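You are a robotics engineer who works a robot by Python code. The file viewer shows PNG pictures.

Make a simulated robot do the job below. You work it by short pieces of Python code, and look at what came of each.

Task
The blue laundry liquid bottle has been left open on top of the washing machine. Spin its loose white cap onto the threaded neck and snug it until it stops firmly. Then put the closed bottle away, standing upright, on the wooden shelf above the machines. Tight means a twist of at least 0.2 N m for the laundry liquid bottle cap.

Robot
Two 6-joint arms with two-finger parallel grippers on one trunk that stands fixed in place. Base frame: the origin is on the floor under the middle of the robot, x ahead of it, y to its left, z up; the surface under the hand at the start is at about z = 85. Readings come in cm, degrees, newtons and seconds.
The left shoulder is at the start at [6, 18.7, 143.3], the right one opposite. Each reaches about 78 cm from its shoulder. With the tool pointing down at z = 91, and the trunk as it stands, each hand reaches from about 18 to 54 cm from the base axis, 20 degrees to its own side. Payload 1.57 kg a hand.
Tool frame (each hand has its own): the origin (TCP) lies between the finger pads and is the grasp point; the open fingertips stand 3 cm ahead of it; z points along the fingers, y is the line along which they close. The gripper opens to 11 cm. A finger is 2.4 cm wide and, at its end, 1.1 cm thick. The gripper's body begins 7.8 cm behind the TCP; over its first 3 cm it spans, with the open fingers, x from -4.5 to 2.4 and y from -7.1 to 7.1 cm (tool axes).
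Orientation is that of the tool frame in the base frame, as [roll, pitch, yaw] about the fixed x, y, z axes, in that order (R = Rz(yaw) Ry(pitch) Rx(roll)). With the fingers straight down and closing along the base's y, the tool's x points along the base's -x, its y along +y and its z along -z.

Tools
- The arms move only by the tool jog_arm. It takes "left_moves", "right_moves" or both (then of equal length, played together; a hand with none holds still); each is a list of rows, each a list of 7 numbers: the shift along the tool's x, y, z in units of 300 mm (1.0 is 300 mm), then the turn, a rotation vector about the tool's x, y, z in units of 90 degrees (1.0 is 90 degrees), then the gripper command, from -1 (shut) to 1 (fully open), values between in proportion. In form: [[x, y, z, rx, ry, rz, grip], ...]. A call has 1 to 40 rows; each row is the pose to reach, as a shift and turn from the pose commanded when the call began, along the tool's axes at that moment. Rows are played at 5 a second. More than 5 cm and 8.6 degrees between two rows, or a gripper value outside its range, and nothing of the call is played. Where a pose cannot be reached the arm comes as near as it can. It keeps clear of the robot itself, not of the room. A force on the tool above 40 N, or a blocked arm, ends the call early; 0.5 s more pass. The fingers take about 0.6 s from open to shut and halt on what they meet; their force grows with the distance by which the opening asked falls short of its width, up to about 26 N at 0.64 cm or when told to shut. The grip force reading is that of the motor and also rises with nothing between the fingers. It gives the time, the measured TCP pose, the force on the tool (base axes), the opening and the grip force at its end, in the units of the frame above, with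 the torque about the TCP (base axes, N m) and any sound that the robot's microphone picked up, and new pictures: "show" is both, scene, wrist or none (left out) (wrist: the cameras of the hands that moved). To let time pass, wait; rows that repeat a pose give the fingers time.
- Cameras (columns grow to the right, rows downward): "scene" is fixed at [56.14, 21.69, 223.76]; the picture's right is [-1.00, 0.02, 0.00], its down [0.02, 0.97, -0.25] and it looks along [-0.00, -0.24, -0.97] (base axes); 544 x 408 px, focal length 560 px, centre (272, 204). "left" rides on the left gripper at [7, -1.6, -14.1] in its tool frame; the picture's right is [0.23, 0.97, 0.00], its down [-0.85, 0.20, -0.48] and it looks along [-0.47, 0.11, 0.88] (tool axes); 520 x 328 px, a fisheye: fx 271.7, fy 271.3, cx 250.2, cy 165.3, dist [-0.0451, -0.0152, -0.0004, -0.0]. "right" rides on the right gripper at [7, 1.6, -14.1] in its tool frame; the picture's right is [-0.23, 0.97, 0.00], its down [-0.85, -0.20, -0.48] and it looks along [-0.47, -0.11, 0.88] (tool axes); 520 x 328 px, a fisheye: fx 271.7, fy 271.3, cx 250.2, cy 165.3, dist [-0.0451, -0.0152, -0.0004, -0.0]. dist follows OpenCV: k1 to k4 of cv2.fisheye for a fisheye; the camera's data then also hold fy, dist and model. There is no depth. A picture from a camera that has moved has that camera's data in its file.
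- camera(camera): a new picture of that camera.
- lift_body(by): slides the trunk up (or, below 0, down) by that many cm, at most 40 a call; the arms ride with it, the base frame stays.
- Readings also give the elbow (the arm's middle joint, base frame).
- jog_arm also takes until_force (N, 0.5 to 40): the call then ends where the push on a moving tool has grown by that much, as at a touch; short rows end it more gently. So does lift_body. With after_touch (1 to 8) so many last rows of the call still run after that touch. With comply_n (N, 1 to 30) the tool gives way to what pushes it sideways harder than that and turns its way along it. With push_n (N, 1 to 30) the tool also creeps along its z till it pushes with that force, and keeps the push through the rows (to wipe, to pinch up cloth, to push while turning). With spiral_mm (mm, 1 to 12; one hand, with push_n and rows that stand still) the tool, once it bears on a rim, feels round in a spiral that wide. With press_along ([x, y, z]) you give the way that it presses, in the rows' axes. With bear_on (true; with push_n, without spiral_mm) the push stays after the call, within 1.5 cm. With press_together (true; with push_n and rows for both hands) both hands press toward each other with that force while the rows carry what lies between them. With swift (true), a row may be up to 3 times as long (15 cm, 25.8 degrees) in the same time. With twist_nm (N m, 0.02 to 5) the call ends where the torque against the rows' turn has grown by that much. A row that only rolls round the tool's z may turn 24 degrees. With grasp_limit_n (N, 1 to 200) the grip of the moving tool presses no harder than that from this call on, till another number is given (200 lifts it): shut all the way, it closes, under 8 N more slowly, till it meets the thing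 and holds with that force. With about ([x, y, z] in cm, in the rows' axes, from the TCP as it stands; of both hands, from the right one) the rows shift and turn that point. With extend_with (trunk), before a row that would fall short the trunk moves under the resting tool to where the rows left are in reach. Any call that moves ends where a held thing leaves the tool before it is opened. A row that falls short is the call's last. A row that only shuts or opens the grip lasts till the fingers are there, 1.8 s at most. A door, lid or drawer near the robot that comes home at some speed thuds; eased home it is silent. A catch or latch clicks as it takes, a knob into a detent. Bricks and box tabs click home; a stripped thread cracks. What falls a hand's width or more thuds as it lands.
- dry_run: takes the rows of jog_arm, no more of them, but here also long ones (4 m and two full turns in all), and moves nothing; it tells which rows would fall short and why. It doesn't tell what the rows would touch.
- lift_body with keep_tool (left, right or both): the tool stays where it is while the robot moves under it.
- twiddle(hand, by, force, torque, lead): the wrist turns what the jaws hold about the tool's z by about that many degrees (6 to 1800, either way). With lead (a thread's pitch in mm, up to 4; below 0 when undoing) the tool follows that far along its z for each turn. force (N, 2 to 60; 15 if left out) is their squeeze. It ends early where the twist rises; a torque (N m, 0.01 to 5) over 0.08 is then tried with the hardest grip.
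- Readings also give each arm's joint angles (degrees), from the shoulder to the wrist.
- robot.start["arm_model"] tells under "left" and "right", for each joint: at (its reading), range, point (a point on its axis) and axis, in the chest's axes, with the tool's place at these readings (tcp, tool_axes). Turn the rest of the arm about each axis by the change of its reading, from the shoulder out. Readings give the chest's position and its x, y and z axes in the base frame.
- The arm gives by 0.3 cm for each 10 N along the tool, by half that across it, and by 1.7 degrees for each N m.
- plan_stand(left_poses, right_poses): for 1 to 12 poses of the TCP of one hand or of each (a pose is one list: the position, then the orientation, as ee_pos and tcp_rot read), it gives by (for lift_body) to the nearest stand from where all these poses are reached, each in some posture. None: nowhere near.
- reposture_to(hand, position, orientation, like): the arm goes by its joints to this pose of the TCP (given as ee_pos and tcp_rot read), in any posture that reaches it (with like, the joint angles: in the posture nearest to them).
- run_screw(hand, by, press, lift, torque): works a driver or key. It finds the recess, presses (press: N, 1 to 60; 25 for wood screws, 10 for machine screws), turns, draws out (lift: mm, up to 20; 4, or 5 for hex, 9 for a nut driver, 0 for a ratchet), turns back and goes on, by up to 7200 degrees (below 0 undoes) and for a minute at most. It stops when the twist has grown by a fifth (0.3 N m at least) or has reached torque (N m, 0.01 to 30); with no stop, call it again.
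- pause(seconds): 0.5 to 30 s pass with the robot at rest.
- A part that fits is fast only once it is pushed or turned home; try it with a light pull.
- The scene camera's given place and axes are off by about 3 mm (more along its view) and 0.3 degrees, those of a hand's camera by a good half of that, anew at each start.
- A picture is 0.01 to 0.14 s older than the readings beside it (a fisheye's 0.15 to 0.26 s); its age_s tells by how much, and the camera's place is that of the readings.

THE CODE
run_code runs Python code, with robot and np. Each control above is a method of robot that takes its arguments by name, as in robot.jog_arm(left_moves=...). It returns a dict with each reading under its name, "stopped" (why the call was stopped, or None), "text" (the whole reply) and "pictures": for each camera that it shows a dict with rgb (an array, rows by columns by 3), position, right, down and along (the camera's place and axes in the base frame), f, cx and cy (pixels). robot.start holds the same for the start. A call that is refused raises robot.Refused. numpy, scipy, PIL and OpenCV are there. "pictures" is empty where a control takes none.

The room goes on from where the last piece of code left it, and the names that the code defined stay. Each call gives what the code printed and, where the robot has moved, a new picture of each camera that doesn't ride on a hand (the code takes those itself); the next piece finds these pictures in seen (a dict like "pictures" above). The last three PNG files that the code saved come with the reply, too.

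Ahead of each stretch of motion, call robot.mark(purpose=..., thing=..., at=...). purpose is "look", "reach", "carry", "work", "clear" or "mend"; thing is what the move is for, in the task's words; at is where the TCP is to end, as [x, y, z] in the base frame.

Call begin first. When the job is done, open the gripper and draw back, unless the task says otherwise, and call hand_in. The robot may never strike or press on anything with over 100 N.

Request:
begin()

```text
The code runs in /workdir/runs/start0.
time: 0.0
left_ee_pos: [31.81, 25.39, 159.78]
left_tcp_rot: [179.9, 0.0, 180.0]
left_force: [0.3, 0.2, 0.1]
left_moment: [-0.02, 0.02, 0.0]
left_grip_width: 10.99
left_gripper_force: 0.1
left_joint angles: [14.3, 2.4, 0.0, 65.5, 0.0, 112.0, -14.3]
left_elbow: [10.47, 19.88, 171.89]
right_ee_pos: [33.23, -8.55, 159.78]
right_tcp_rot: [-180.0, 0.0, 180.0]
right_force: [-0.3, 0.8, -0.1]
right_moment: [-0.02, 0.01, -0.01]
right_grip_width: 11.0
right_gripper_force: 0.0
right_joint angles: [-20.3, 8.1, 0.0, 58.2, 0.0, 113.5, 20.3]
right_elbow: [12.92, -16.24, 171.12]
trunk travel left (down, up): [-96.1, 2.9]
chest position: [0.04, 0.03, 143.27]
chest axes: [[1.0, -0.0002, -0.0005], [0.0002, 1.0, -0.0004], [0.0005, 0.0004, 1.0]]
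at 0 s; pictures: scene
```

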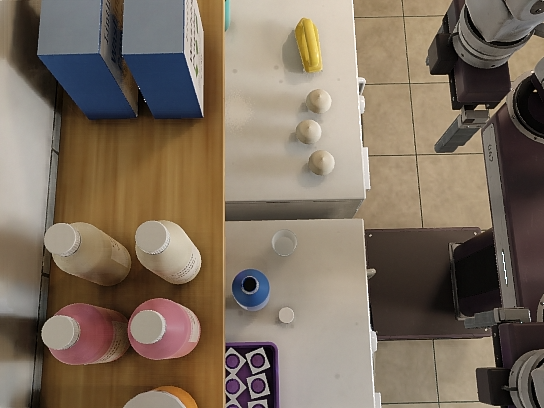

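```python
import numpy as np, cv2
from PIL import Image
s=robot.start
for k,v in s.items():
    if k!='pictures': print(k, v)
for k,v in s['pictures'].items():
    print(k,{a:b for a,b in v.items() if a!='rgb'})
def save(p,name,sc=2,crop=None):
    im=Image.fromarray(p['rgb'].astype(np.uint8))
    if crop: im=im.crop(crop)
    im=im.resize((im.width*sc,im.height*sc),Image.LANCZOS); im.save(name)
save(s['pictures']['scene'],'scene.png',3)
L0=robot.camera(camera='left'); R0=robot.camera(camera='right')
print(L0['text'])
save(L0['pictures']['left'],'l.png');save(R0['pictures']['right'],'r.png')
print({a:b for a,b in L0['pictures']['left'].items() if a!='rgb'})
```

```text
stopped None
text time: 0.0
left_ee_pos: [31.81, 25.39, 159.78]
left_tcp_rot: [179.9, 0.0, 180.0]
left_force: [0.3, 0.2, 0.1]
left_moment: [-0.02, 0.02, 0.0]
left_grip_width: 10.99
left_gripper_force: 0.1
left_joint angles: [14.3, 2.4, 0.0, 65.5, 0.0, 112.0, -14.3]
left_elbow: [10.47, 19.88, 171.89]
right_ee_pos: [33.23, -8.55, 159.78]
right_tcp_rot: [-180.0, 0.0, 180.0]
right_force: [-0.3, 0.8, -0.1]
right_moment: [-0.02, 0.01, -0.01]
right_grip_width: 11.0
right_gripper_force: 0.0
right_joint angles: [-20.3, 8.1, 0.0, 58.2, 0.0, 113.5, 20.3]
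right_elbow: [12.92, -16.24, 171.12]
trunk travel left (down, up): [-96.1, 2.9]
chest position: [0.04, 0.03, 143.27]
chest axes: [[1.0, -0.0002, -0.0005], [0.0002, 1.0, -0.0004], [0.0005, 0.0004, 1.0]]
time 0.0
left_ee_pos [31.81, 25.39, 159.78]
left_tcp_rot [179.9, 0.0, 180.0]
left_force [0.3, 0.2, 0.1]
left_moment [-0.02, 0.02, 0.0]
left_grip_width 10.99
left_gripper_force 0.1
left_joint angles [14.3, 2.4, 0.0, 65.5, 0.0, 112.0, -14.3]
left_elbow [10.47, 19.88, 171.89]
right_ee_pos [33.23, -8.55, 159.78]
right_tcp_rot [-180.0, 0.0, 180.0]
right_force [-0.3, 0.8, -0.1]
right_moment [-0.02, 0.01, -0.01]
right_grip_width 11.0
right_gripper_force 0.0
right_joint angles [-20.3, 8.1, 0.0, 58.2, 0.0, 113.5, 20.3]
right_elbow [12.92, -16.24, 171.12]
trunk travel left (down, up) [-96.1, 2.9]
chest position [0.04, 0.03, 143.27]
chest axes [[1.0, -0.0002, -0.0005], [0.0002, 1.0, -0.0004], [0.0005, 0.0004, 1.0]]
arm_model {'left': {'at': [14.28, 2.41, 0.0, 65.51, -0.03, 112.02, -14.29], 'range': [[-129.0, 129.0], [-18.0, 155.0], [0.0, 0.0], [2.0, 147.0], [-164.0, 164.0], [-55.0, 115.0], [-172.0, 172.0]], 'point': [[5.94, 18.69, -9.96], [5.93, 18.68, 0.04], [6.28, 18.77, 8.61], [10.32, 19.79, 28.45], [16.32, 21.32, 34.57], [31.66, 25.22, 41.0], [31.67, 25.23, 34.0]], 'axis': [[-0.0005, -0.0004, 1.0], [-0.2466, 0.9691, 0.0003], [0.0, 0.0, 0.0], [-0.2466, 0.9691, 0.0003], [-0.8979, -0.2284, -0.3763], [-0.2468, 0.9691, 0.0007], [-0.0012, -0.001, 1.0]], 'slides': [False, False, False, False, False, False, False], 'tcp': [31.69, 25.25, 16.7], 'tool_axes': [[-1.0, 0.0, -0.0012], [0.0, 1.0, 0.001], [0.0012, 0.001, -1.0]]}, 'right': {'at': [-20.3, 8.14, 0.0, 58.23, 0.01, 113.55, 20.27], 'range': [[-129.0, 129.0], [-18.0, 155.0], [0.0, 0.0], [2.0, 147.0], [-164.0, 164.0], [-55.0, 115.0], [-172.0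, 172.0]], 'point': [[5.94, -18.79, -9.97], [5.93, -18.79, 0.03], [7.06, -18.37, 8.51], [12.81, -16.25, 27.84], [18.46, -14.16, 34.13], [33.14, -8.74, 40.99], [33.16, -8.73, 33.99]], 'axis': [[0.0005, 0.0004, -1.0], [-0.3469, 0.9379, 0.0002], [0.0, 0.0, 0.0], [-0.3469, 0.9379, 0.0002], [0.8591, 0.3176, 0.4014], [-0.347, 0.9379, 0.0004], [0.0018, 0.0011, -1.0]], 'slides': [False, False, False, False, False, False, False], 'tcp': [33.19, -8.71, 16.69], 'tool_axes': [[-1.0, -0.0007, -0.0018], [-0.0007, 1.0, 0.0011], [0.0018, 0.0011, -1.0]]}}
scene {'position': array([ 56.14,  21.69, 223.76]), 'right': array([-0.9998,  0.0193,  0.    ]), 'down': array([ 0.0187,  0.9693, -0.2451]), 'along': array([-0.0047, -0.245 , -0.9695]), 'f': 560.5, 'cx': 272.0, 'cy': 204.0, 'age_s': 0.11}
right {'position': array([ 26.45,  -6.9 , 174.02]), 'right': array([2.264e-01, 9.740e-01, 6.000e-04]), 'down': array([ 0.8542, -0.1988,  0.4803]), 'along': array([ 0.4679, -0.1082, -0.877 ]), 'f': 271.7, 'cx': 250.2, 'cy': 165.3, 'fy': 271.3, 'dist': array([-0.0451, -0.0152, -0.0004, -0.    ]), 'model': 'fisheye', 'age_s': 0.226}
left {'position': array([ 24.85,  23.77, 174.08]), 'right': array([-2.288e-01,  9.735e-01,  5.000e-04]), 'down': array([0.8555, 0.2008, 0.4772]), 'along': array([ 0.4644,  0.1097, -0.8788]), 'f': 271.7, 'cx': 250.2, 'cy': 165.3, 'fy': 271.3, 'dist': array([-0.0451, -0.0152, -0.0004, -0.    ]), 'model': 'fisheye', 'age_s': 0.219}
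taken
{'position': array([ 24.85,  23.77, 174.08]), 'right': array([-2.288e-01,  9.735e-01,  5.000e-04]), 'down': array([0.8555, 0.2008, 0.4772]), 'along': array([ 0.4644,  0.1097, -0.8788]), 'f': 271.7, 'cx': 250.2, 'cy': 165.3, 'fy': 271.3, 'dist': array([-0.0451, -0.0152, -0.0004, -0.    ]), 'model': 'fisheye', 'age_s': 0.219}
at 0 s; pictures: scene.png, l.png, r.png
```

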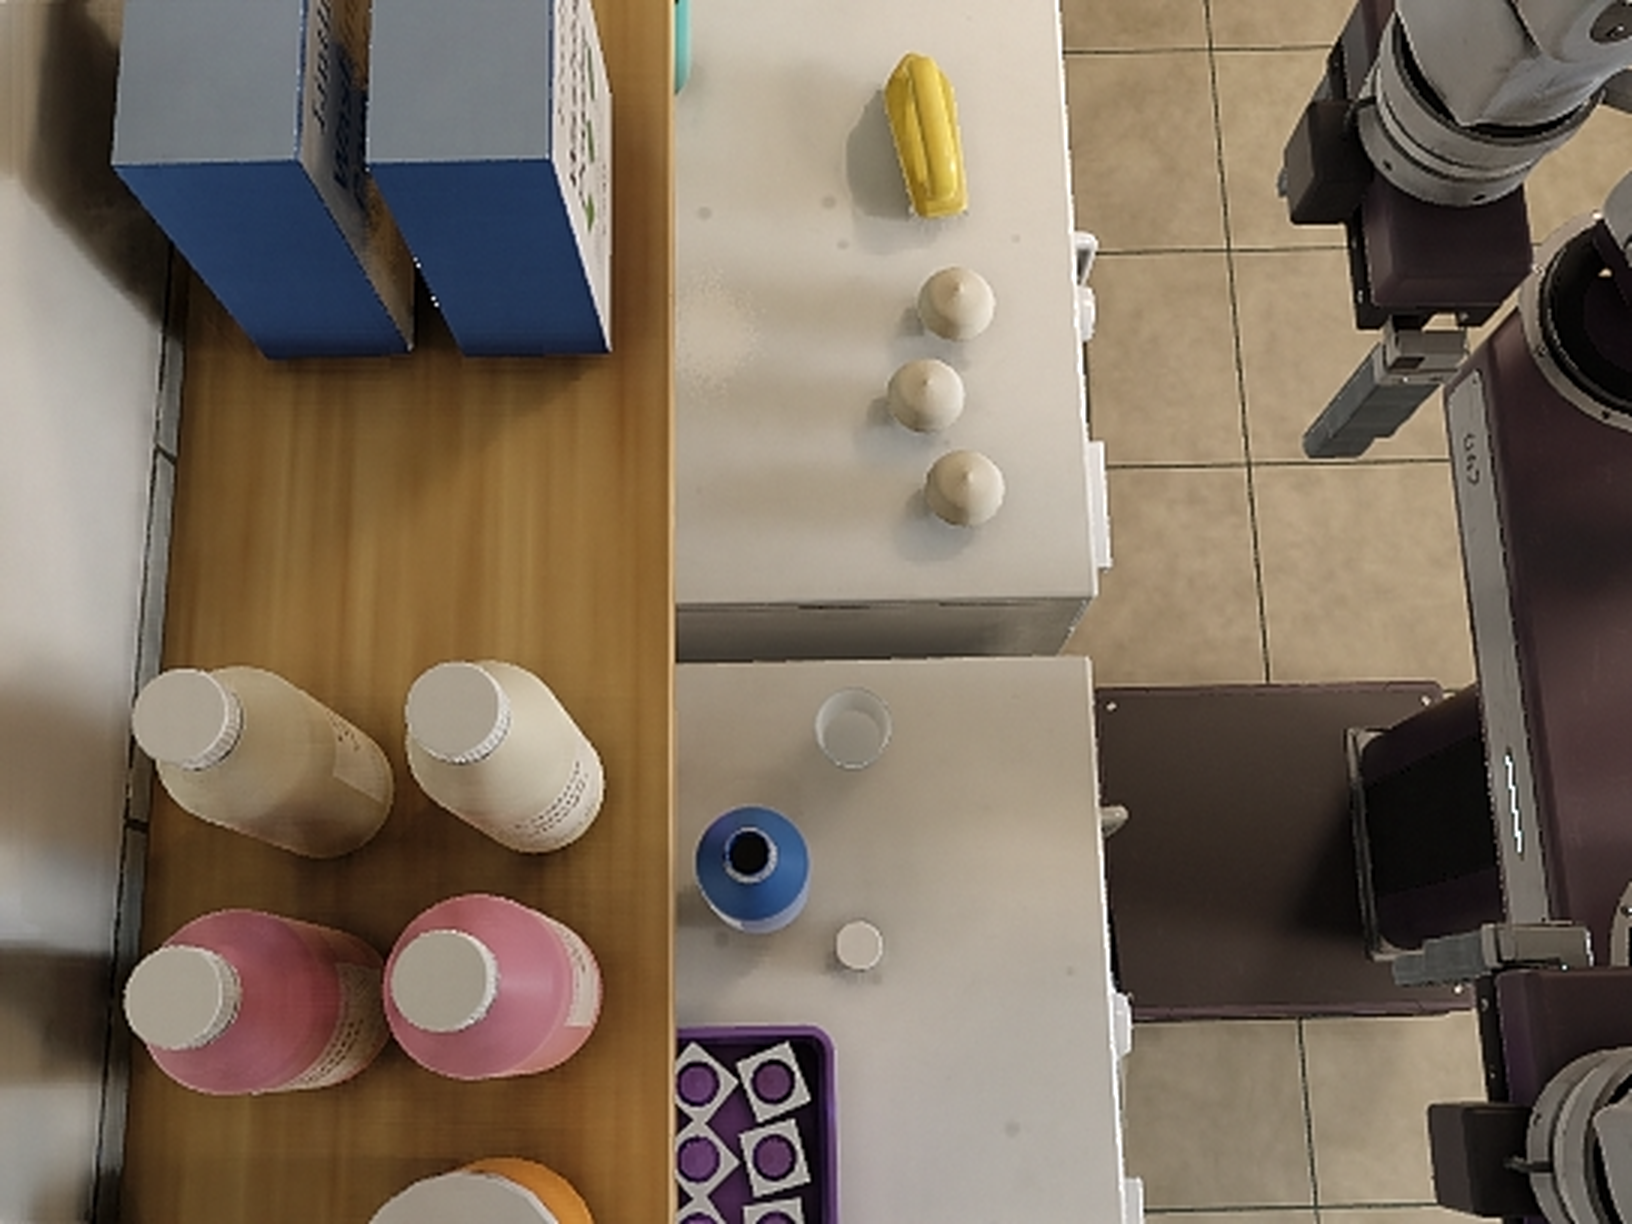

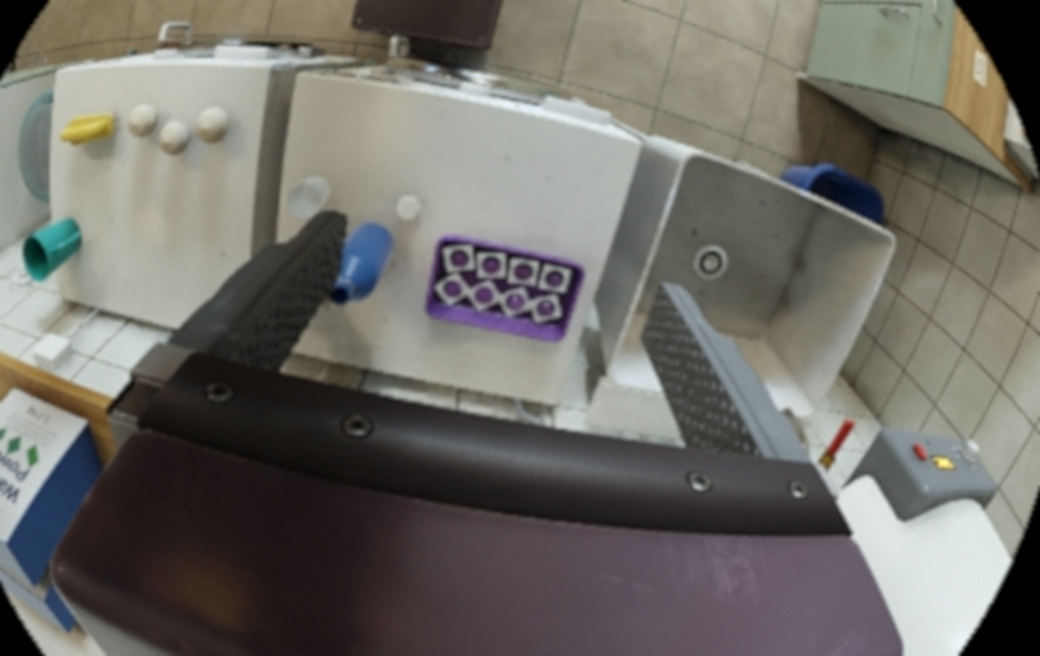

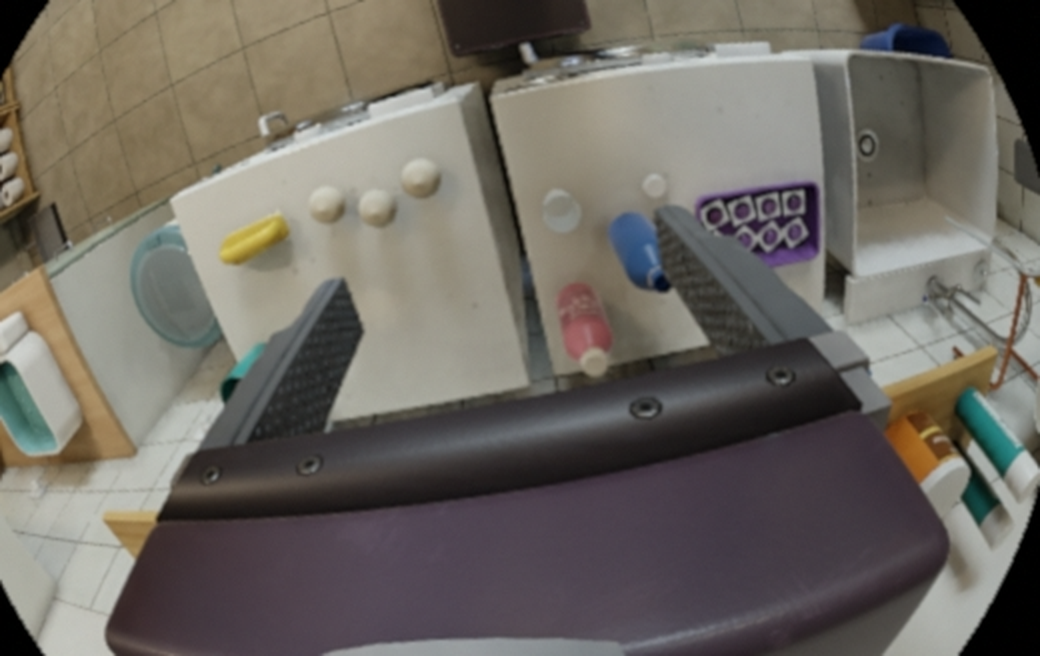

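```python
S0=s['pictures']['scene'];PL0=L0['pictures']['left'];PR0=R0['pictures']['right']
def ray(p,u,v):
    if p.get('model')=='fisheye':
        K=np.array([[p['f'],0,p['cx']],[0,p['fy'],p['cy']],[0,0,1.]])
        xd=(u-p['cx'])/p['f'];yd=(v-p['cy'])/p['fy'];td=np.hypot(xd,yd);k=p['dist'];t=td
        for i in range(50): t=td/(1+k[0]*t**2+k[1]*t**4+k[2]*t**6+k[3]*t**8)
        d=np.array([xd/td*np.sin(t),yd/td*np.sin(t),np.cos(t)])
    else:
        d=np.array([(u-p['cx'])/p['f'],(v-p['cy'])/p['f'],1.])
    w=d[0]*np.array(p['right'])+d[1]*np.array(p['down'])+d[2]*np.array(p['along'])
    return np.array(p['position'],float),w/np.linalg.norm(w)
def proj(p,X):
    X=np.atleast_2d(np.array(X,float))-np.array(p['position'])
    c=np.stack([X@np.array(p['right']),X@np.array(p['down']),X@np.array(p['along'])],1)
    if p.get('model')=='fisheye':
        r=np.hypot(c[:,0],c[:,1]);t=np.arctan2(r,c[:,2]);k=p['dist']
        td=t*(1+k[0]*t**2+k[1]*t**4+k[2]*t**6+k[3]*t**8)
        return np.stack([p['cx']+p['f']*td*c[:,0]/r,p['cy']+p['fy']*td*c[:,1]/r],1)
    return np.stack([p['cx']+p['f']*c[:,0]/c[:,2],p['cy']+p['f']*c[:,1]/c[:,2]],1)
def onz(p,u,v,z):
    o,d=ray(p,u,v);return o+d*(z-o[2])/d[2]
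def tri(*obs):
    A=np.zeros((3,3));b=np.zeros(3);rs=[]
    for p,u,v in obs:
        o,d=ray(p,u,v);M=np.eye(3)-np.outer(d,d);A+=M;b+=M@o;rs.append((o,M))
    X=np.linalg.solve(A,b);return X,[round(float(np.linalg.norm(M@(X-o))),2) for o,M in rs]
from PIL import ImageDraw
def zoom(p,name,crop,sc=8,pts=None,grid=10):
    im=Image.fromarray(p['rgb'].astype(np.uint8)).crop(crop)
    im=im.resize((im.width*sc,im.height*sc),Image.BICUBIC);d=ImageDraw.Draw(im)
    if grid:
        for u in range((crop[0]//grid+1)*grid,crop[2],grid):
            x=(u-crop[0]+.5)*sc;d.line([(x,0),(x,8)],fill='red');d.text((x+2,8),str(u),fill='red')
        for v in range((crop[1]//grid+1)*grid,crop[3],grid):
            y=(v-crop[1]+.5)*sc;d.line([(0,y),(8,y)],fill='red');d.text((10,y-5),str(v),fill='red')
    if pts is not None:
        for q in pts:
            x=(q[0]-crop[0]+.5)*sc;y=(q[1]-crop[1]+.5)*sc;d.ellipse([x-1.2,y-1.2,x+1.2,y+1.2],fill='lime')
    im.save(name)
zoom(S0,'a.png',(215,220,325,340),9)
zoom(PL0,'b.png',(130,70,240,170),9)
zoom(PR0,'c.png',(255,75,365,195),9)
print(onz(S0,286,315,87),onz(S0,284,243,90),onz(S0,251,292,85))
```

```text
[52.65135613 14.62923416 87.        ] [52.77699691 -2.32747318 90.        ] [61.05381987  8.81310772 85.        ]
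at 0 s; pictures: a.png, b.png, c.png
```

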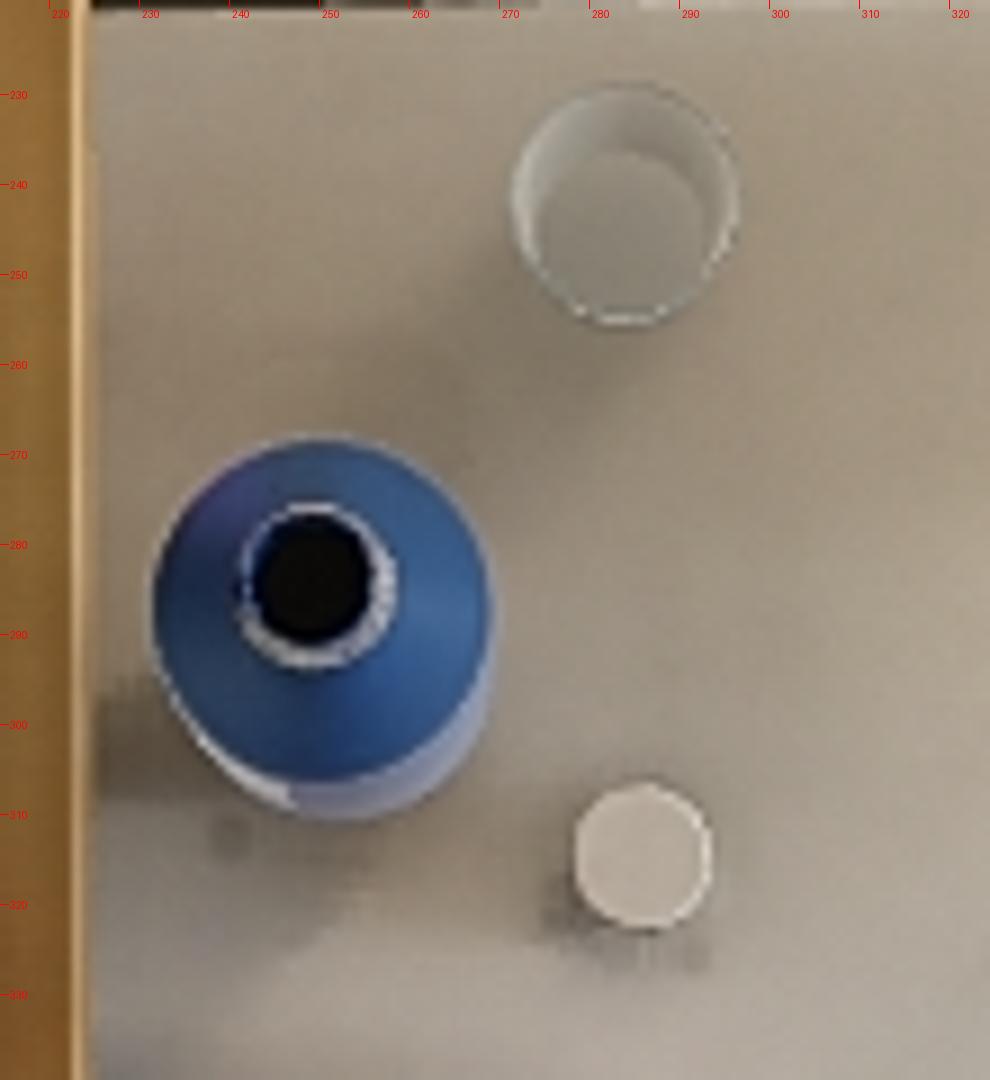

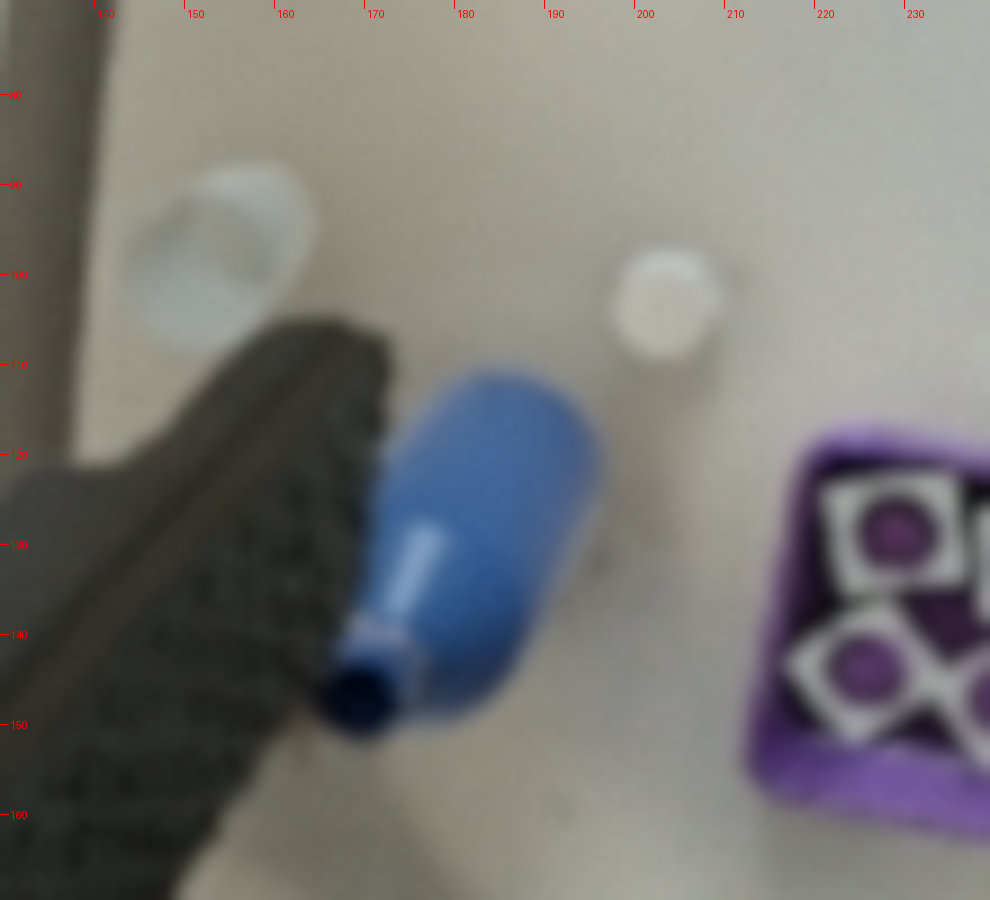

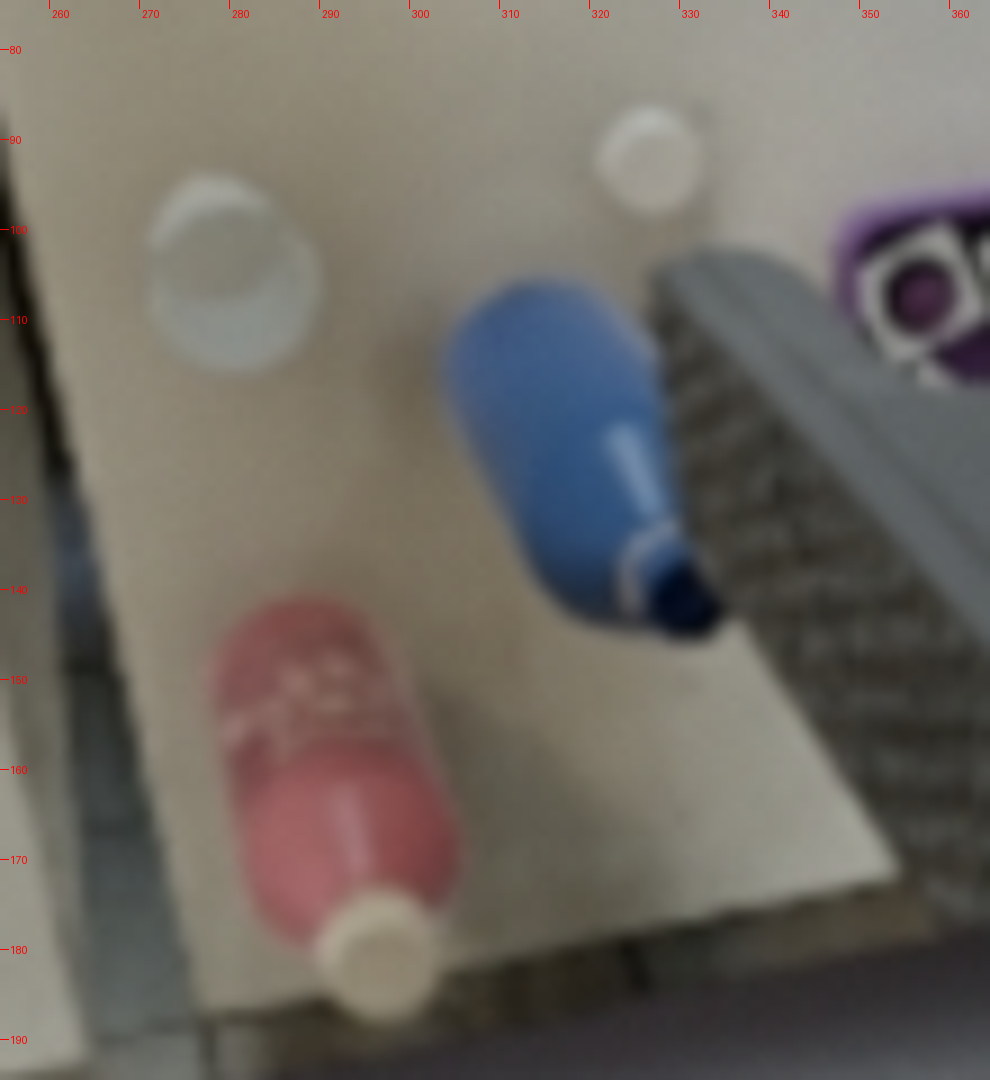

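```python
np.set_printoptions(precision=2,suppress=True)
print('neck',tri((S0,249.2,283.8),(PL0,169.4,147.5),(PR0,330.5,141.2)))
print('cap',tri((S0,286,314.5),(PL0,203.3,104.2),(PR0,327,93)))
print('cup',tri((S0,284,242),(PL0,152.5,100),(PR0,280.7,106.5)))
print('pink cap',onz(PR0,297,182,108),onz(PR0,288.5,150,85))
print('machine corner',tri((S0,362.7,219),(PL0,148.5,37),(PR0,246,47.5)))
# shelf: front edge in scene
for z in (125,130,135,140,145,150):
    print(z,onz(S0,224.5,20,z),onz(S0,224.5,390,z), onz(PR0,53,257,z), onz(PR0,497,175,z),onz(PL0,30,193,z))
zoom(PL0,'b.png',(0,150,110,328),6)
zoom(PR0,'c.png',(410,140,520,290),7)
zoom(PR0,'a.png',(0,200,130,328),7)
```

```text
neck (array([ 60.65,   8.69, 105.51]), [0.31, 0.28, 0.09])
cap (array([52.45, 14.16, 84.94]), [0.28, 0.33, 0.16])
cup (array([52.64, -2.84, 89.83]), [0.26, 0.27, 0.12])
pink cap [ 70.15  -3.05 108.  ] [70.9 -2.8 85. ]
machine corner (array([32.  , -9.55, 83.95]), [0.46, 0.41, 0.36])
125 [ 64.35 -41.06 125.  ] [ 64.24  28.74 125.  ] [ 74.29 -94.64 125.  ] [ 74.98  66.82 125.  ] [ 76.02 -34.6  125.  ]
130 [ 63.93 -37.88 130.  ] [ 63.83  28.38 130.  ] [ 69.41 -85.69 130.  ] [ 70.03  59.3  130.  ] [ 70.81 -28.65 130.  ]
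135 [ 63.52 -34.7  135.  ] [ 63.42  28.03 135.  ] [ 64.53 -76.74 135.  ] [ 65.08  51.78 135.  ] [ 65.6  -22.71 135.  ]
140 [ 63.1  -31.53 140.  ] [ 63.01  27.67 140.  ] [ 59.65 -67.79 140.  ] [ 60.13  44.26 140.  ] [ 60.38 -16.76 140.  ]
145 [ 62.69 -28.35 145.  ] [ 62.6   27.31 145.  ] [ 54.77 -58.84 145.  ] [ 55.18  36.74 145.  ] [ 55.17 -10.81 145.  ]
150 [ 62.27 -25.17 150.  ] [ 62.19  26.96 150.  ] [ 49.89 -49.89 150.  ] [ 50.23  29.22 150.  ] [ 49.96  -4.87 150.  ]
at 0 s; pictures: b.png, c.png, a.png
```

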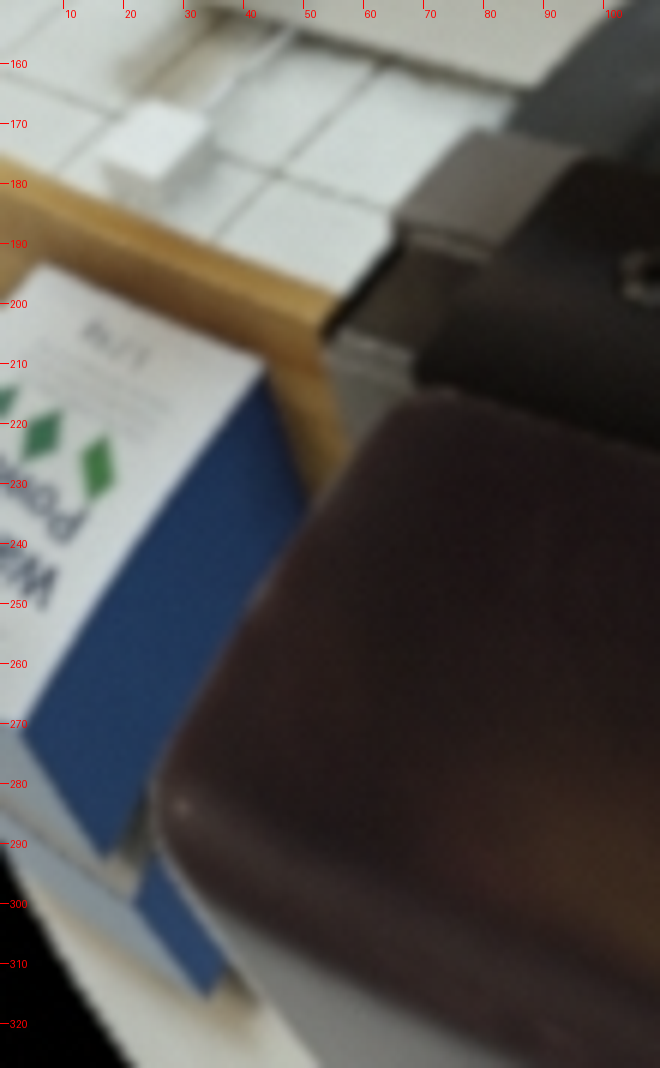

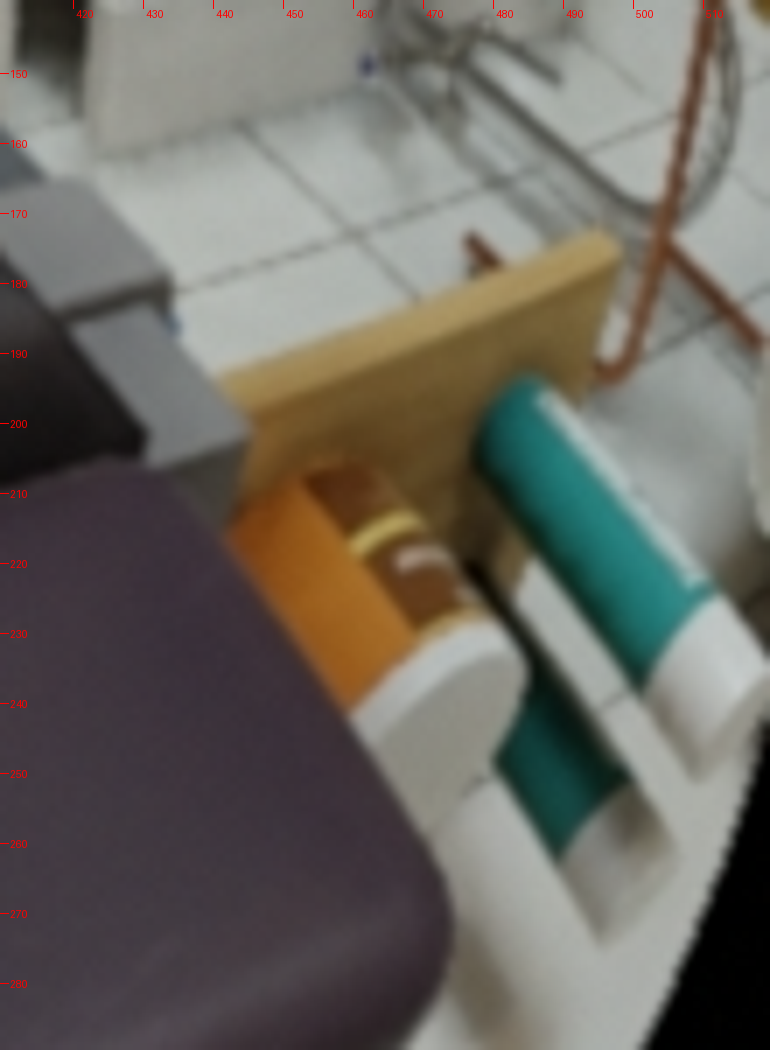

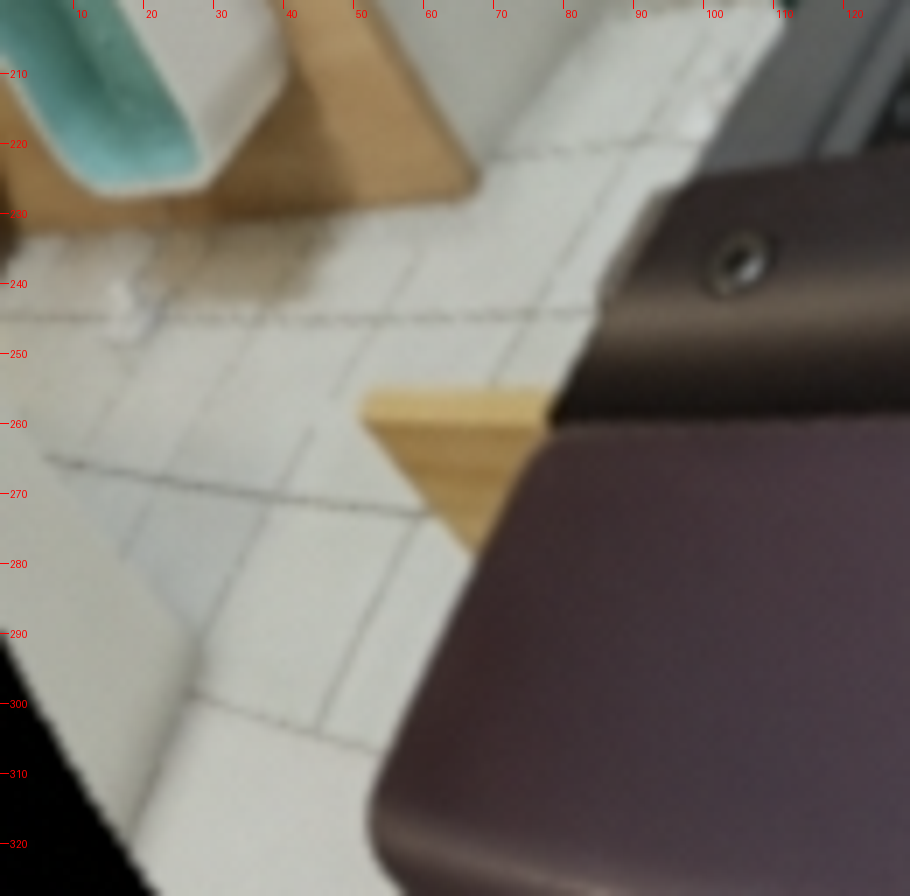

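```python
print('box bottom',tri((S0,203,117),(PL0,43.5,210)))
print('box top',tri((S0,183.5,53.5),(PL0,3,272)))
for z in (136,137,138,139):
    print(z,onz(S0,224.2,200,z), onz(PR0,51,259.5,z), onz(PR0,498,176.5,z),onz(PR0,446,199,z),onz(PL0,30,194.5,z),'| bottom',onz(PR0,52,255,z),onz(PR0,495,172,z))
z=138
for n,uv in dict(boxc=(203,117),boxb=(88,119),white_base=(178,262),white_base2=(108,262),wall=(57,180),pink=(175,330)).items(): print(n,onz(S0,*uv,z))
print(onz(S0,152,236,160),onz(S0,162,246,153))
print('tray',onz(S0,278,342,88),onz(S0,225,342,88))
print('front',onz(S0,362.7,219,85),onz(S0,374,400,85))
for uv in [(321,162),(308,131),(318,100)]: print(onz(S0,*uv,88))
import inspect
print([m for m in dir(robot) if not m.startswith('_')])
```

```text
box bottom (array([ 66.65, -15.38, 137.69]), [0.33, 0.33])
box top (array([ 66.68, -15.09, 158.75]), [0.23, 0.23])
136 [ 63.43  -1.3  136.  ] [ 64.68 -77.32 136.  ] [ 64.79  51.13 136.  ] [ 65.15  29.33 136.  ] [ 65.06 -21.69 136.  ] | bottom [ 62.72 -74.64 136.  ] [ 62.75  48.64 136.  ]
137 [ 63.35  -1.04 137.  ] [ 63.67 -75.47 137.  ] [ 63.78  49.6  137.  ] [ 64.13  28.38 137.  ] [ 64.01 -20.5  137.  ] | bottom [ 61.77 -72.86 137.  ] [ 61.8   47.18 137.  ]
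138 [ 63.27  -0.78 138.  ] [ 62.66 -73.62 138.  ] [ 62.77  48.08 138.  ] [ 63.11  27.43 138.  ] [ 62.95 -19.31 138.  ] | bottom [ 60.81 -71.08 138.  ] [ 60.84  45.72 138.  ]
139 [ 63.18  -0.52 139.  ] [ 61.66 -71.77 139.  ] [ 61.76  46.55 139.  ] [ 62.09  26.47 139.  ] [ 61.89 -18.11 139.  ] | bottom [ 59.86 -69.29 139.  ] [ 59.89  44.26 139.  ]
boxc [ 66.77 -14.94 138.  ]
boxb [ 85.64 -14.95 138.  ]
white_base [ 70.36   8.94 138.  ]
white_base2 [ 81.12   8.73 138.  ]
wall [ 89.94  -4.59 138.  ]
pink [ 70.58  19.14 138.  ]
[ 69.78   9.13 160.  ] [ 69.96   9.07 153.  ]
tray [54.72 20.88 88.  ] [67.18 20.64 88.  ]
front [32.54 -9.01 85.  ] [32.46 34.51 85.  ]
[ 42.79 -23.41  88.  ]
[ 45.81 -31.89  88.  ]
[ 42.88 -40.5   88.  ]
['Refused', 'start']
at 0 s; pictures: none, as the robot has not moved
```

```python
from scipy.spatial.transform import Rotation as Rot, Slerp
from scipy.optimize import least_squares
AM=s['arm_model']
def fk(h,q,cz):
    m=AM[h];Rm=np.eye(3);t=np.zeros(3);pts=[]
    for i in range(7):
        p=np.array(m['point'][i]);a=np.array(m['axis'][i])
        pts.append(Rm@p+t)
        if np.linalg.norm(a)<.5: continue
        Ri=Rot.from_rotvec(a/np.linalg.norm(a)*np.radians(q[i]-m['at'][i])).as_matrix()
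        t=t+Rm@(p-Ri@p);Rm=Rm@Ri
    off=np.array([0.1,0.1,cz-0.18])
    return Rm@np.array(m['tcp'])+t+off,Rm@np.array(m['tool_axes']).T,np.array(pts)+off
idx=[0,1,3,4,5,6]
def ik(h,P,R,cz,q0=None):
    m=AM[h];q0=np.array(m['at'] if q0 is None else q0,float);rg=np.array(m['range'])
    def f(x):
        q=np.zeros(7);q[idx]=x;p,r,_=fk(h,q,cz)
        return np.r_[p-P,30*Rot.from_matrix(R.T@r).as_rotvec()]
    r=least_squares(f,np.clip(q0[idx],rg[idx,0]+.01,rg[idx,1]-.01),bounds=(rg[idx,0],rg[idx,1]))
    q=np.zeros(7);q[idx]=r.x;return q,np.linalg.norm(r.fun)
def Rside(az,pitch):
    a,p=np.radians([az,pitch]);z=np.array([np.cos(a)*np.cos(p),np.sin(a)*np.cos(p),-np.sin(p)]);y=np.array([-np.sin(a),np.cos(a),0]);return np.stack([np.cross(y,z),y,z],1)
def Rof(rpy): return Rot.from_euler('xyz',rpy,degrees=True).as_matrix()
def rpy(R): return Rot.from_matrix(R).as_euler('xyz',degrees=True)
for cz in (103.3,108,113,118):
    print('cz',cz)
    for n,h,P,R in [('pre','right',[49,4.3,98],Rside(22,20)),('grasp','right',[60.7,8.7,95],Rside(22,20)),('work','right',[44,2,95],Rside(35,20)),('work','right',[44,2,95],Rside(50,20)),
                ('cap','left',[52.5,14.3,88.3],Rside(0,90)),('over','left',[44,2,115],Rside(0,90)),('on','left',[44,2,107],Rside(0,90))]:
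        q,e=ik(h,np.array(P),R,cz);print(n,q,round(e,2),'elbow',fk(h,q,cz)[2][3],'wrist',fk(h,q,cz)[2][5])
for cz in (130,140,145):
    for P in ([50,-2,151],[70.5,-5.3,147.6]):
        q,e=ik('right',np.array(P),Rside(10,20),cz);print(cz,q,round(e,2),fk('right',q,cz)[2][3])
zoom(S0,'a.png',(400,0,544,170),7,pts=proj(S0,[np.array(s['right_ee_pos'])+Rof(s['right_tcp_rot'])@np.array([x,y,z]) for x in(-4.5,2.4) for y in (-7.1,7.1) for z in np.linspace(-7.8,-10.8,8)]))
for uv in [(428,62),(431,74),(437,34),(450,74)]:
    print([onz(S0,*uv,z)-np.array(s['right_ee_pos']) for z in (171,174,177)])
for uv in [(476,368),(481,396),(500,368)]:
    print([onz(S0,*uv,z)-np.array(s['left_ee_pos']) for z in (171,174,177)])
```

```text
cz 103.3
pre [-33.53  21.91   0.   136.41  14.45 -48.82  -5.63] 0.0 elbow [ 17.49 -11.1  128.41] wrist [ 27.83  -4.25 106.3 ]
grasp [-29.36  41.86   0.   103.97  11.75 -36.22  -7.  ] 0.0 elbow [ 24.8   -8.13 122.21] wrist [ 39.53   0.15 103.31]
work [-21.73  20.17   0.   147.   -15.16 -55.     3.66] 1.7 elbow [ 18.08 -13.89 128.82] wrist [ 26.31 -10.61 105.07]
work [  -7.81   25.99    0.    143.2   134.46   62.16 -171.79] 0.0 elbow [ 21.4  -16.59 127.37] wrist [ 29.32 -15.49 103.32]
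cap [-5.51 45.48  0.   71.04  0.03 63.5   5.5 ] 0.0 elbow [ 28.63  16.59 120.82] wrist [ 52.5  14.3 112.6]
over [-23.83  35.5    0.    28.19   0.03 115.    23.84] 1.14 elbow [ 23.69  10.97 124.48] wrist [ 42.93   2.47 138.62]
on [-23.83  28.58   0.    58.45   0.03  92.98  23.83] 0.0 elbow [ 21.21  12.06 126.66] wrist [ 44.    2.  131.3]
cz 108
pre [-33.41  30.42   0.   135.67  13.01 -55.    -3.34] 0.86 elbow [ 20.49  -9.15 130.8 ] wrist [ 28.26  -4.03 107.22]
grasp [-29.36  49.2    0.   103.16  10.24 -42.62  -5.04] 0.0 elbow [ 26.77  -7.03 124.  ] wrist [ 39.53   0.15 103.3 ]
work [-22.16  26.54   0.   144.52 -14.3  -55.     2.54] 3.98 elbow [ 20.61 -12.76 131.92] wrist [ 27.3  -10.03 107.62]
work [  -6.56   34.42    0.    139.    132.31   63.68 -172.  ] 2.14 elbow [ 24.8  -16.54 129.54] wrist [ 30.96 -15.82 104.96]
cap [-5.52 49.7   0.   74.11  0.03 56.2   5.5 ] 0.0 elbow [ 29.87  16.47 123.8 ] wrist [ 52.5  14.3 112.6]
over [-23.83  31.43   0.    45.85   0.03 102.73  23.84] 0.0 elbow [ 22.26  11.6  130.5 ] wrist [ 44.    2.  139.3]
on [-23.84  27.54   0.    70.83   0.03  81.62  23.83] 0.0 elbow [ 20.82  12.24 131.65] wrist [ 44.    2.  131.3]
cz 113
pre [-33.23  37.81   0.   131.68  12.67 -55.    -2.59] 2.93 elbow [ 22.87  -7.65 133.38] wrist [ 29.47  -3.34 109.29]
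grasp [-29.36  57.62   0.   100.39   9.29 -48.19  -3.7 ] 0.0 elbow [ 28.61  -5.99 125.34] wrist [ 39.53   0.15 103.3 ]
work [-22.16  34.95   0.   139.77 -14.28 -55.     1.77] 6.2 elbow [ 23.71 -11.49 134.36] wrist [ 28.95  -9.36 109.65]
work [  -5.64   44.25    0.    132.9   130.38   64.97 -172.  ] 4.15 elbow [ 28.24 -16.5  131.  ] wrist [ 32.81 -16.04 106.07]
cap [-5.52 55.35  0.   75.13  0.03 49.53  5.5 ] 0.0 elbow [ 31.31  16.33 126.36] wrist [ 52.5  14.3 112.6]
over [-23.83  27.9    0.    63.46   0.03  88.65  23.83] 0.0 elbow [ 20.95  12.18 136.55] wrist [ 44.    2.  139.3]
on [-23.84  28.75   0.    80.23   0.03  71.03  23.83] 0.0 elbow [ 21.27  12.03 136.31] wrist [ 44.    2.  131.3]
cz 118
pre [-33.21  46.06   0.   126.39  12.63 -55.    -2.05] 4.74 elbow [ 25.17  -6.16 135.28] wrist [ 30.72  -2.53 110.81]
grasp [-29.36  66.51   0.    95.63   8.75 -52.27  -2.85] 0.0 elbow [ 30.02  -5.2  126.19] wrist [ 39.53   0.15 103.3 ]
work [-21.94  44.3    0.   133.57 -14.68 -55.     1.21] 8.1 elbow [ 26.75 -10.35 135.97] wrist [ 30.73  -8.75 110.99]
work [-10.14  47.6    0.   128.06 -44.24 -55.     4.63] 7.21 elbow [ 29.   -14.59 134.66] wrist [ 34.17 -13.66 109.86]
cap [-5.52 62.04  0.   73.88  0.03 44.1   5.49] 0.0 elbow [ 32.7   16.2  128.32] wrist [ 52.5  14.3 112.6]
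over [-23.84  27.79   0.    74.96   0.03  77.25  23.83] 0.0 elbow [ 20.91  12.19 141.58] wrist [ 44.    2.  139.3]
on [-23.85  31.73   0.    86.92   0.03  61.36  23.83] 0.0 elbow [ 22.36  11.55 140.41] wrist [ 44.    2.  131.3]
130 [-30.64  -7.38   0.   103.43 -53.18  24.44  57.9 ] 0.0 [  5.71 -18.88 158.61]
130 [-12.67  31.92   0.    57.62  -7.14  20.67   7.58] 0.0 [ 23.52 -14.76 152.34]
140 [ -30.62   -3.9     0.    122.96 -111.11   20.77  119.77] 0.0 [  7.21 -17.99 168.58]
140 [ -12.64   33.15    0.     78.24 -118.46    2.82  119.38] 0.0 [ 23.99 -14.67 161.95]
145 [ -30.61    1.08    0.    130.16 -134.24   27.49  145.  ] 0.0 [  9.35 -16.73 173.35]
145 [-12.67  36.57   0.    84.05  13.44 -10.85 -12.31] 0.0 [ 25.24 -14.38 165.81]
[array([ 6.18,  2.03, 11.22]), array([ 7.13,  3.63, 14.22]), array([ 8.08,  5.24, 17.22])]
[array([ 5.99,  3.4 , 11.22]), array([ 6.95,  4.92, 14.22]), array([ 7.92,  6.45, 17.22])]
[array([ 4.95, -1.19, 11.22]), array([ 5.97,  0.59, 14.22]), array([ 6.99,  2.38, 17.22])]
[array([ 4.03,  3.43, 11.22]), array([ 5.11,  4.96, 14.22]), array([ 6.18,  6.48, 17.22])]
[array([ 5.93, -1.39, 11.22]), array([ 6.98, -1.52, 14.22]), array([ 8.02, -1.65, 17.22])]
[array([ 5.74,  1.02, 11.22]), array([ 6.8 ,  0.75, 14.22]), array([ 7.86,  0.48, 17.22])]
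[array([ 3.76, -1.35, 11.22]), array([ 4.93, -1.48, 14.22]), array([ 6.1 , -1.61, 17.22])]
at 0 s; pictures: a.png
```

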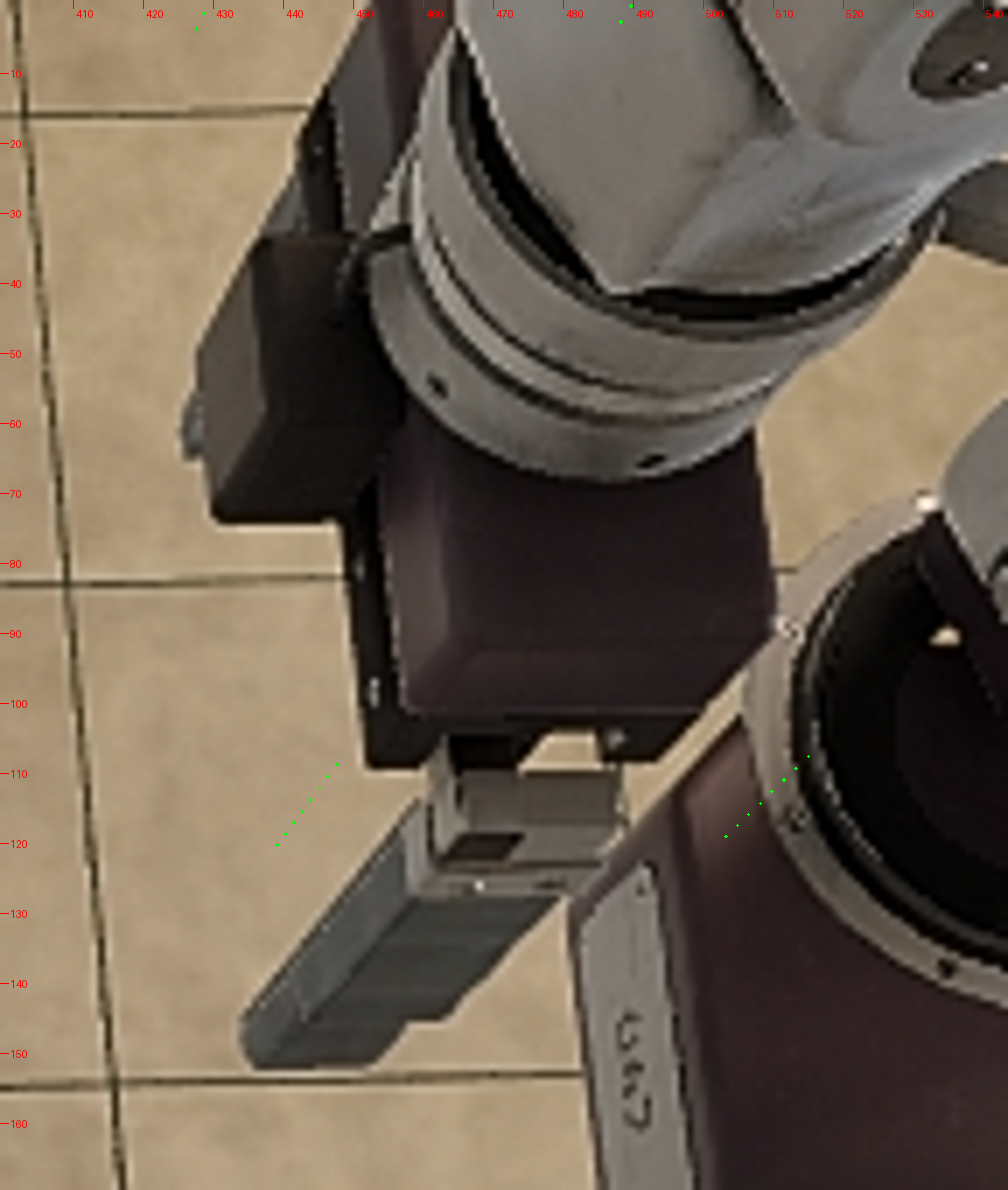

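```python
def azr(P): return np.degrees(np.arctan2(P[1]+18.7,P[0]-6.0))
for cz in (103.3,106):
  for pit in (25,30):
    print('cz',cz,'pit',pit)
    for P in ([50,3.4,99],[60.7,8.7,95],[45.5,4.5,95],[46.5,4.5,95]):
        q,e=ik('right',np.array(P),Rside(azr(P),pit),cz);print(P,q,round(e,2))
  for P in ([46,4.5,112],[46,4.5,107]):
        q,e=ik('left',np.array(P),Rside(0,90),cz);print('L',P,q,round(e,2))
for pit in (25,30):
    for P in ([52,-7,150],[70.5,-5.3,150],[70.5,-5.3,147.6]):
        q,e=ik('right',np.array(P),Rside(azr(P),pit),143.3,[-12,30,0,90,0,-10,0]);print(pit,P,q,round(e,2))
def circ(c,r,z,n=40):
    a=np.linspace(0,2*np.pi,n,endpoint=False);return np.stack([c[0]+r*np.cos(a),c[1]+r*np.sin(a),np.full(n,z)],1)
B=(60.65,8.69)
pts=np.vstack([circ(B,4.1,84.5),circ(B,4.1,98),circ(B,1.5,105.6),circ(B,1.9,103.5)])
zoom(S0,'a.png',(215,250,295,330),9,proj(S0,pts))
zoom(PL0,'b.png',(140,90,220,170),9,proj(PL0,pts))
zoom(PR0,'c.png',(280,85,360,165),9,proj(PR0,pts))
```

```text
cz 103.3 pit 25
[50, 3.4, 99] [-26.69  17.53   0.   132.65   0.04 -35.14  -0.02] 0.0
[60.7, 8.7, 95] [-26.62  40.01   0.   101.69   0.03 -26.65  -0.03] 0.0
[45.5, 4.5, 95] [-30.46  21.59   0.   142.42   0.04 -48.97  -0.01] 0.0
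[46.5, 4.5, 95] [-29.83  22.48   0.   140.36   0.03 -47.79  -0.01] 0.0
cz 103.3 pit 30
[50, 3.4, 99] [-26.69  15.73   0.   129.11   0.05 -24.79  -0.04] 0.0
[60.7, 8.7, 95] [-26.62  38.96   0.    98.18   0.05 -17.1   -0.05] 0.0
[45.5, 4.5, 95] [-30.46  18.5    0.   139.53   0.04 -37.99  -0.02] 0.0
[46.5, 4.5, 95] [-29.83  19.54   0.   137.46   0.04 -36.97  -0.02] 0.0
L [46, 4.5, 112] [-19.65  40.07   0.    25.55   0.03 114.39  19.66] 0.0
L [46, 4.5, 107] [-19.65  31.3    0.    53.85   0.03  94.86  19.65] 0.0
cz 106 pit 25
[50, 3.4, 99] [-26.69  22.61   0.   133.81   0.03 -41.38  -0.02] 0.0
[60.7, 8.7, 95] [-26.62  43.89   0.   101.85   0.03 -30.7   -0.02] 0.0
[45.5, 4.5, 95] [-30.46  27.76   0.   142.46   0.03 -55.    -0.01] 0.12
[46.5, 4.5, 95] [-29.83  28.68   0.   140.56   0.03 -54.2   -0.01] 0.0
cz 106 pit 30
[50, 3.4, 99] [-26.69  20.32   0.   130.67   0.04 -30.95  -0.03] 0.0
[60.7, 8.7, 95] [-26.62  42.55   0.    98.75   0.04 -21.25  -0.03] 0.0
[45.5, 4.5, 95] [-30.46  24.43   0.   140.22   0.04 -44.62  -0.01] 0.0
[46.5, 4.5, 95] [-29.83  25.28   0.   138.13   0.03 -43.37  -0.01] 0.0
L [46, 4.5, 112] [-19.65  33.5    0.    44.6    0.03 101.9   19.66] 0.0
L [46, 4.5, 107] [-19.65  30.09   0.    62.08   0.03  87.83  19.65] 0.0
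25 [52, -7, 150] [-14.29  -1.01   0.   125.63   0.12  -9.58  -0.12] 0.0
25 [70.5, -5.3, 150] [-11.75  34.41   0.    73.61  -0.12   7.02   0.11] 0.0
25 [70.5, -5.3, 147.6] [-11.74  35.61   0.    77.04  -0.32   2.38   0.31] 0.0
30 [52, -7, 150] [-14.28  -0.79   0.   120.7   -8.57   0.13   8.57] 0.0
30 [70.5, -5.3, 150] [-11.75  36.15   0.    66.25  -0.05  17.64   0.04] 0.0
30 [70.5, -5.3, 147.6] [-11.74  36.89   0.    70.4   -0.07  12.75   0.06] 0.0
at 0 s; pictures: a.png, b.png, c.png
```

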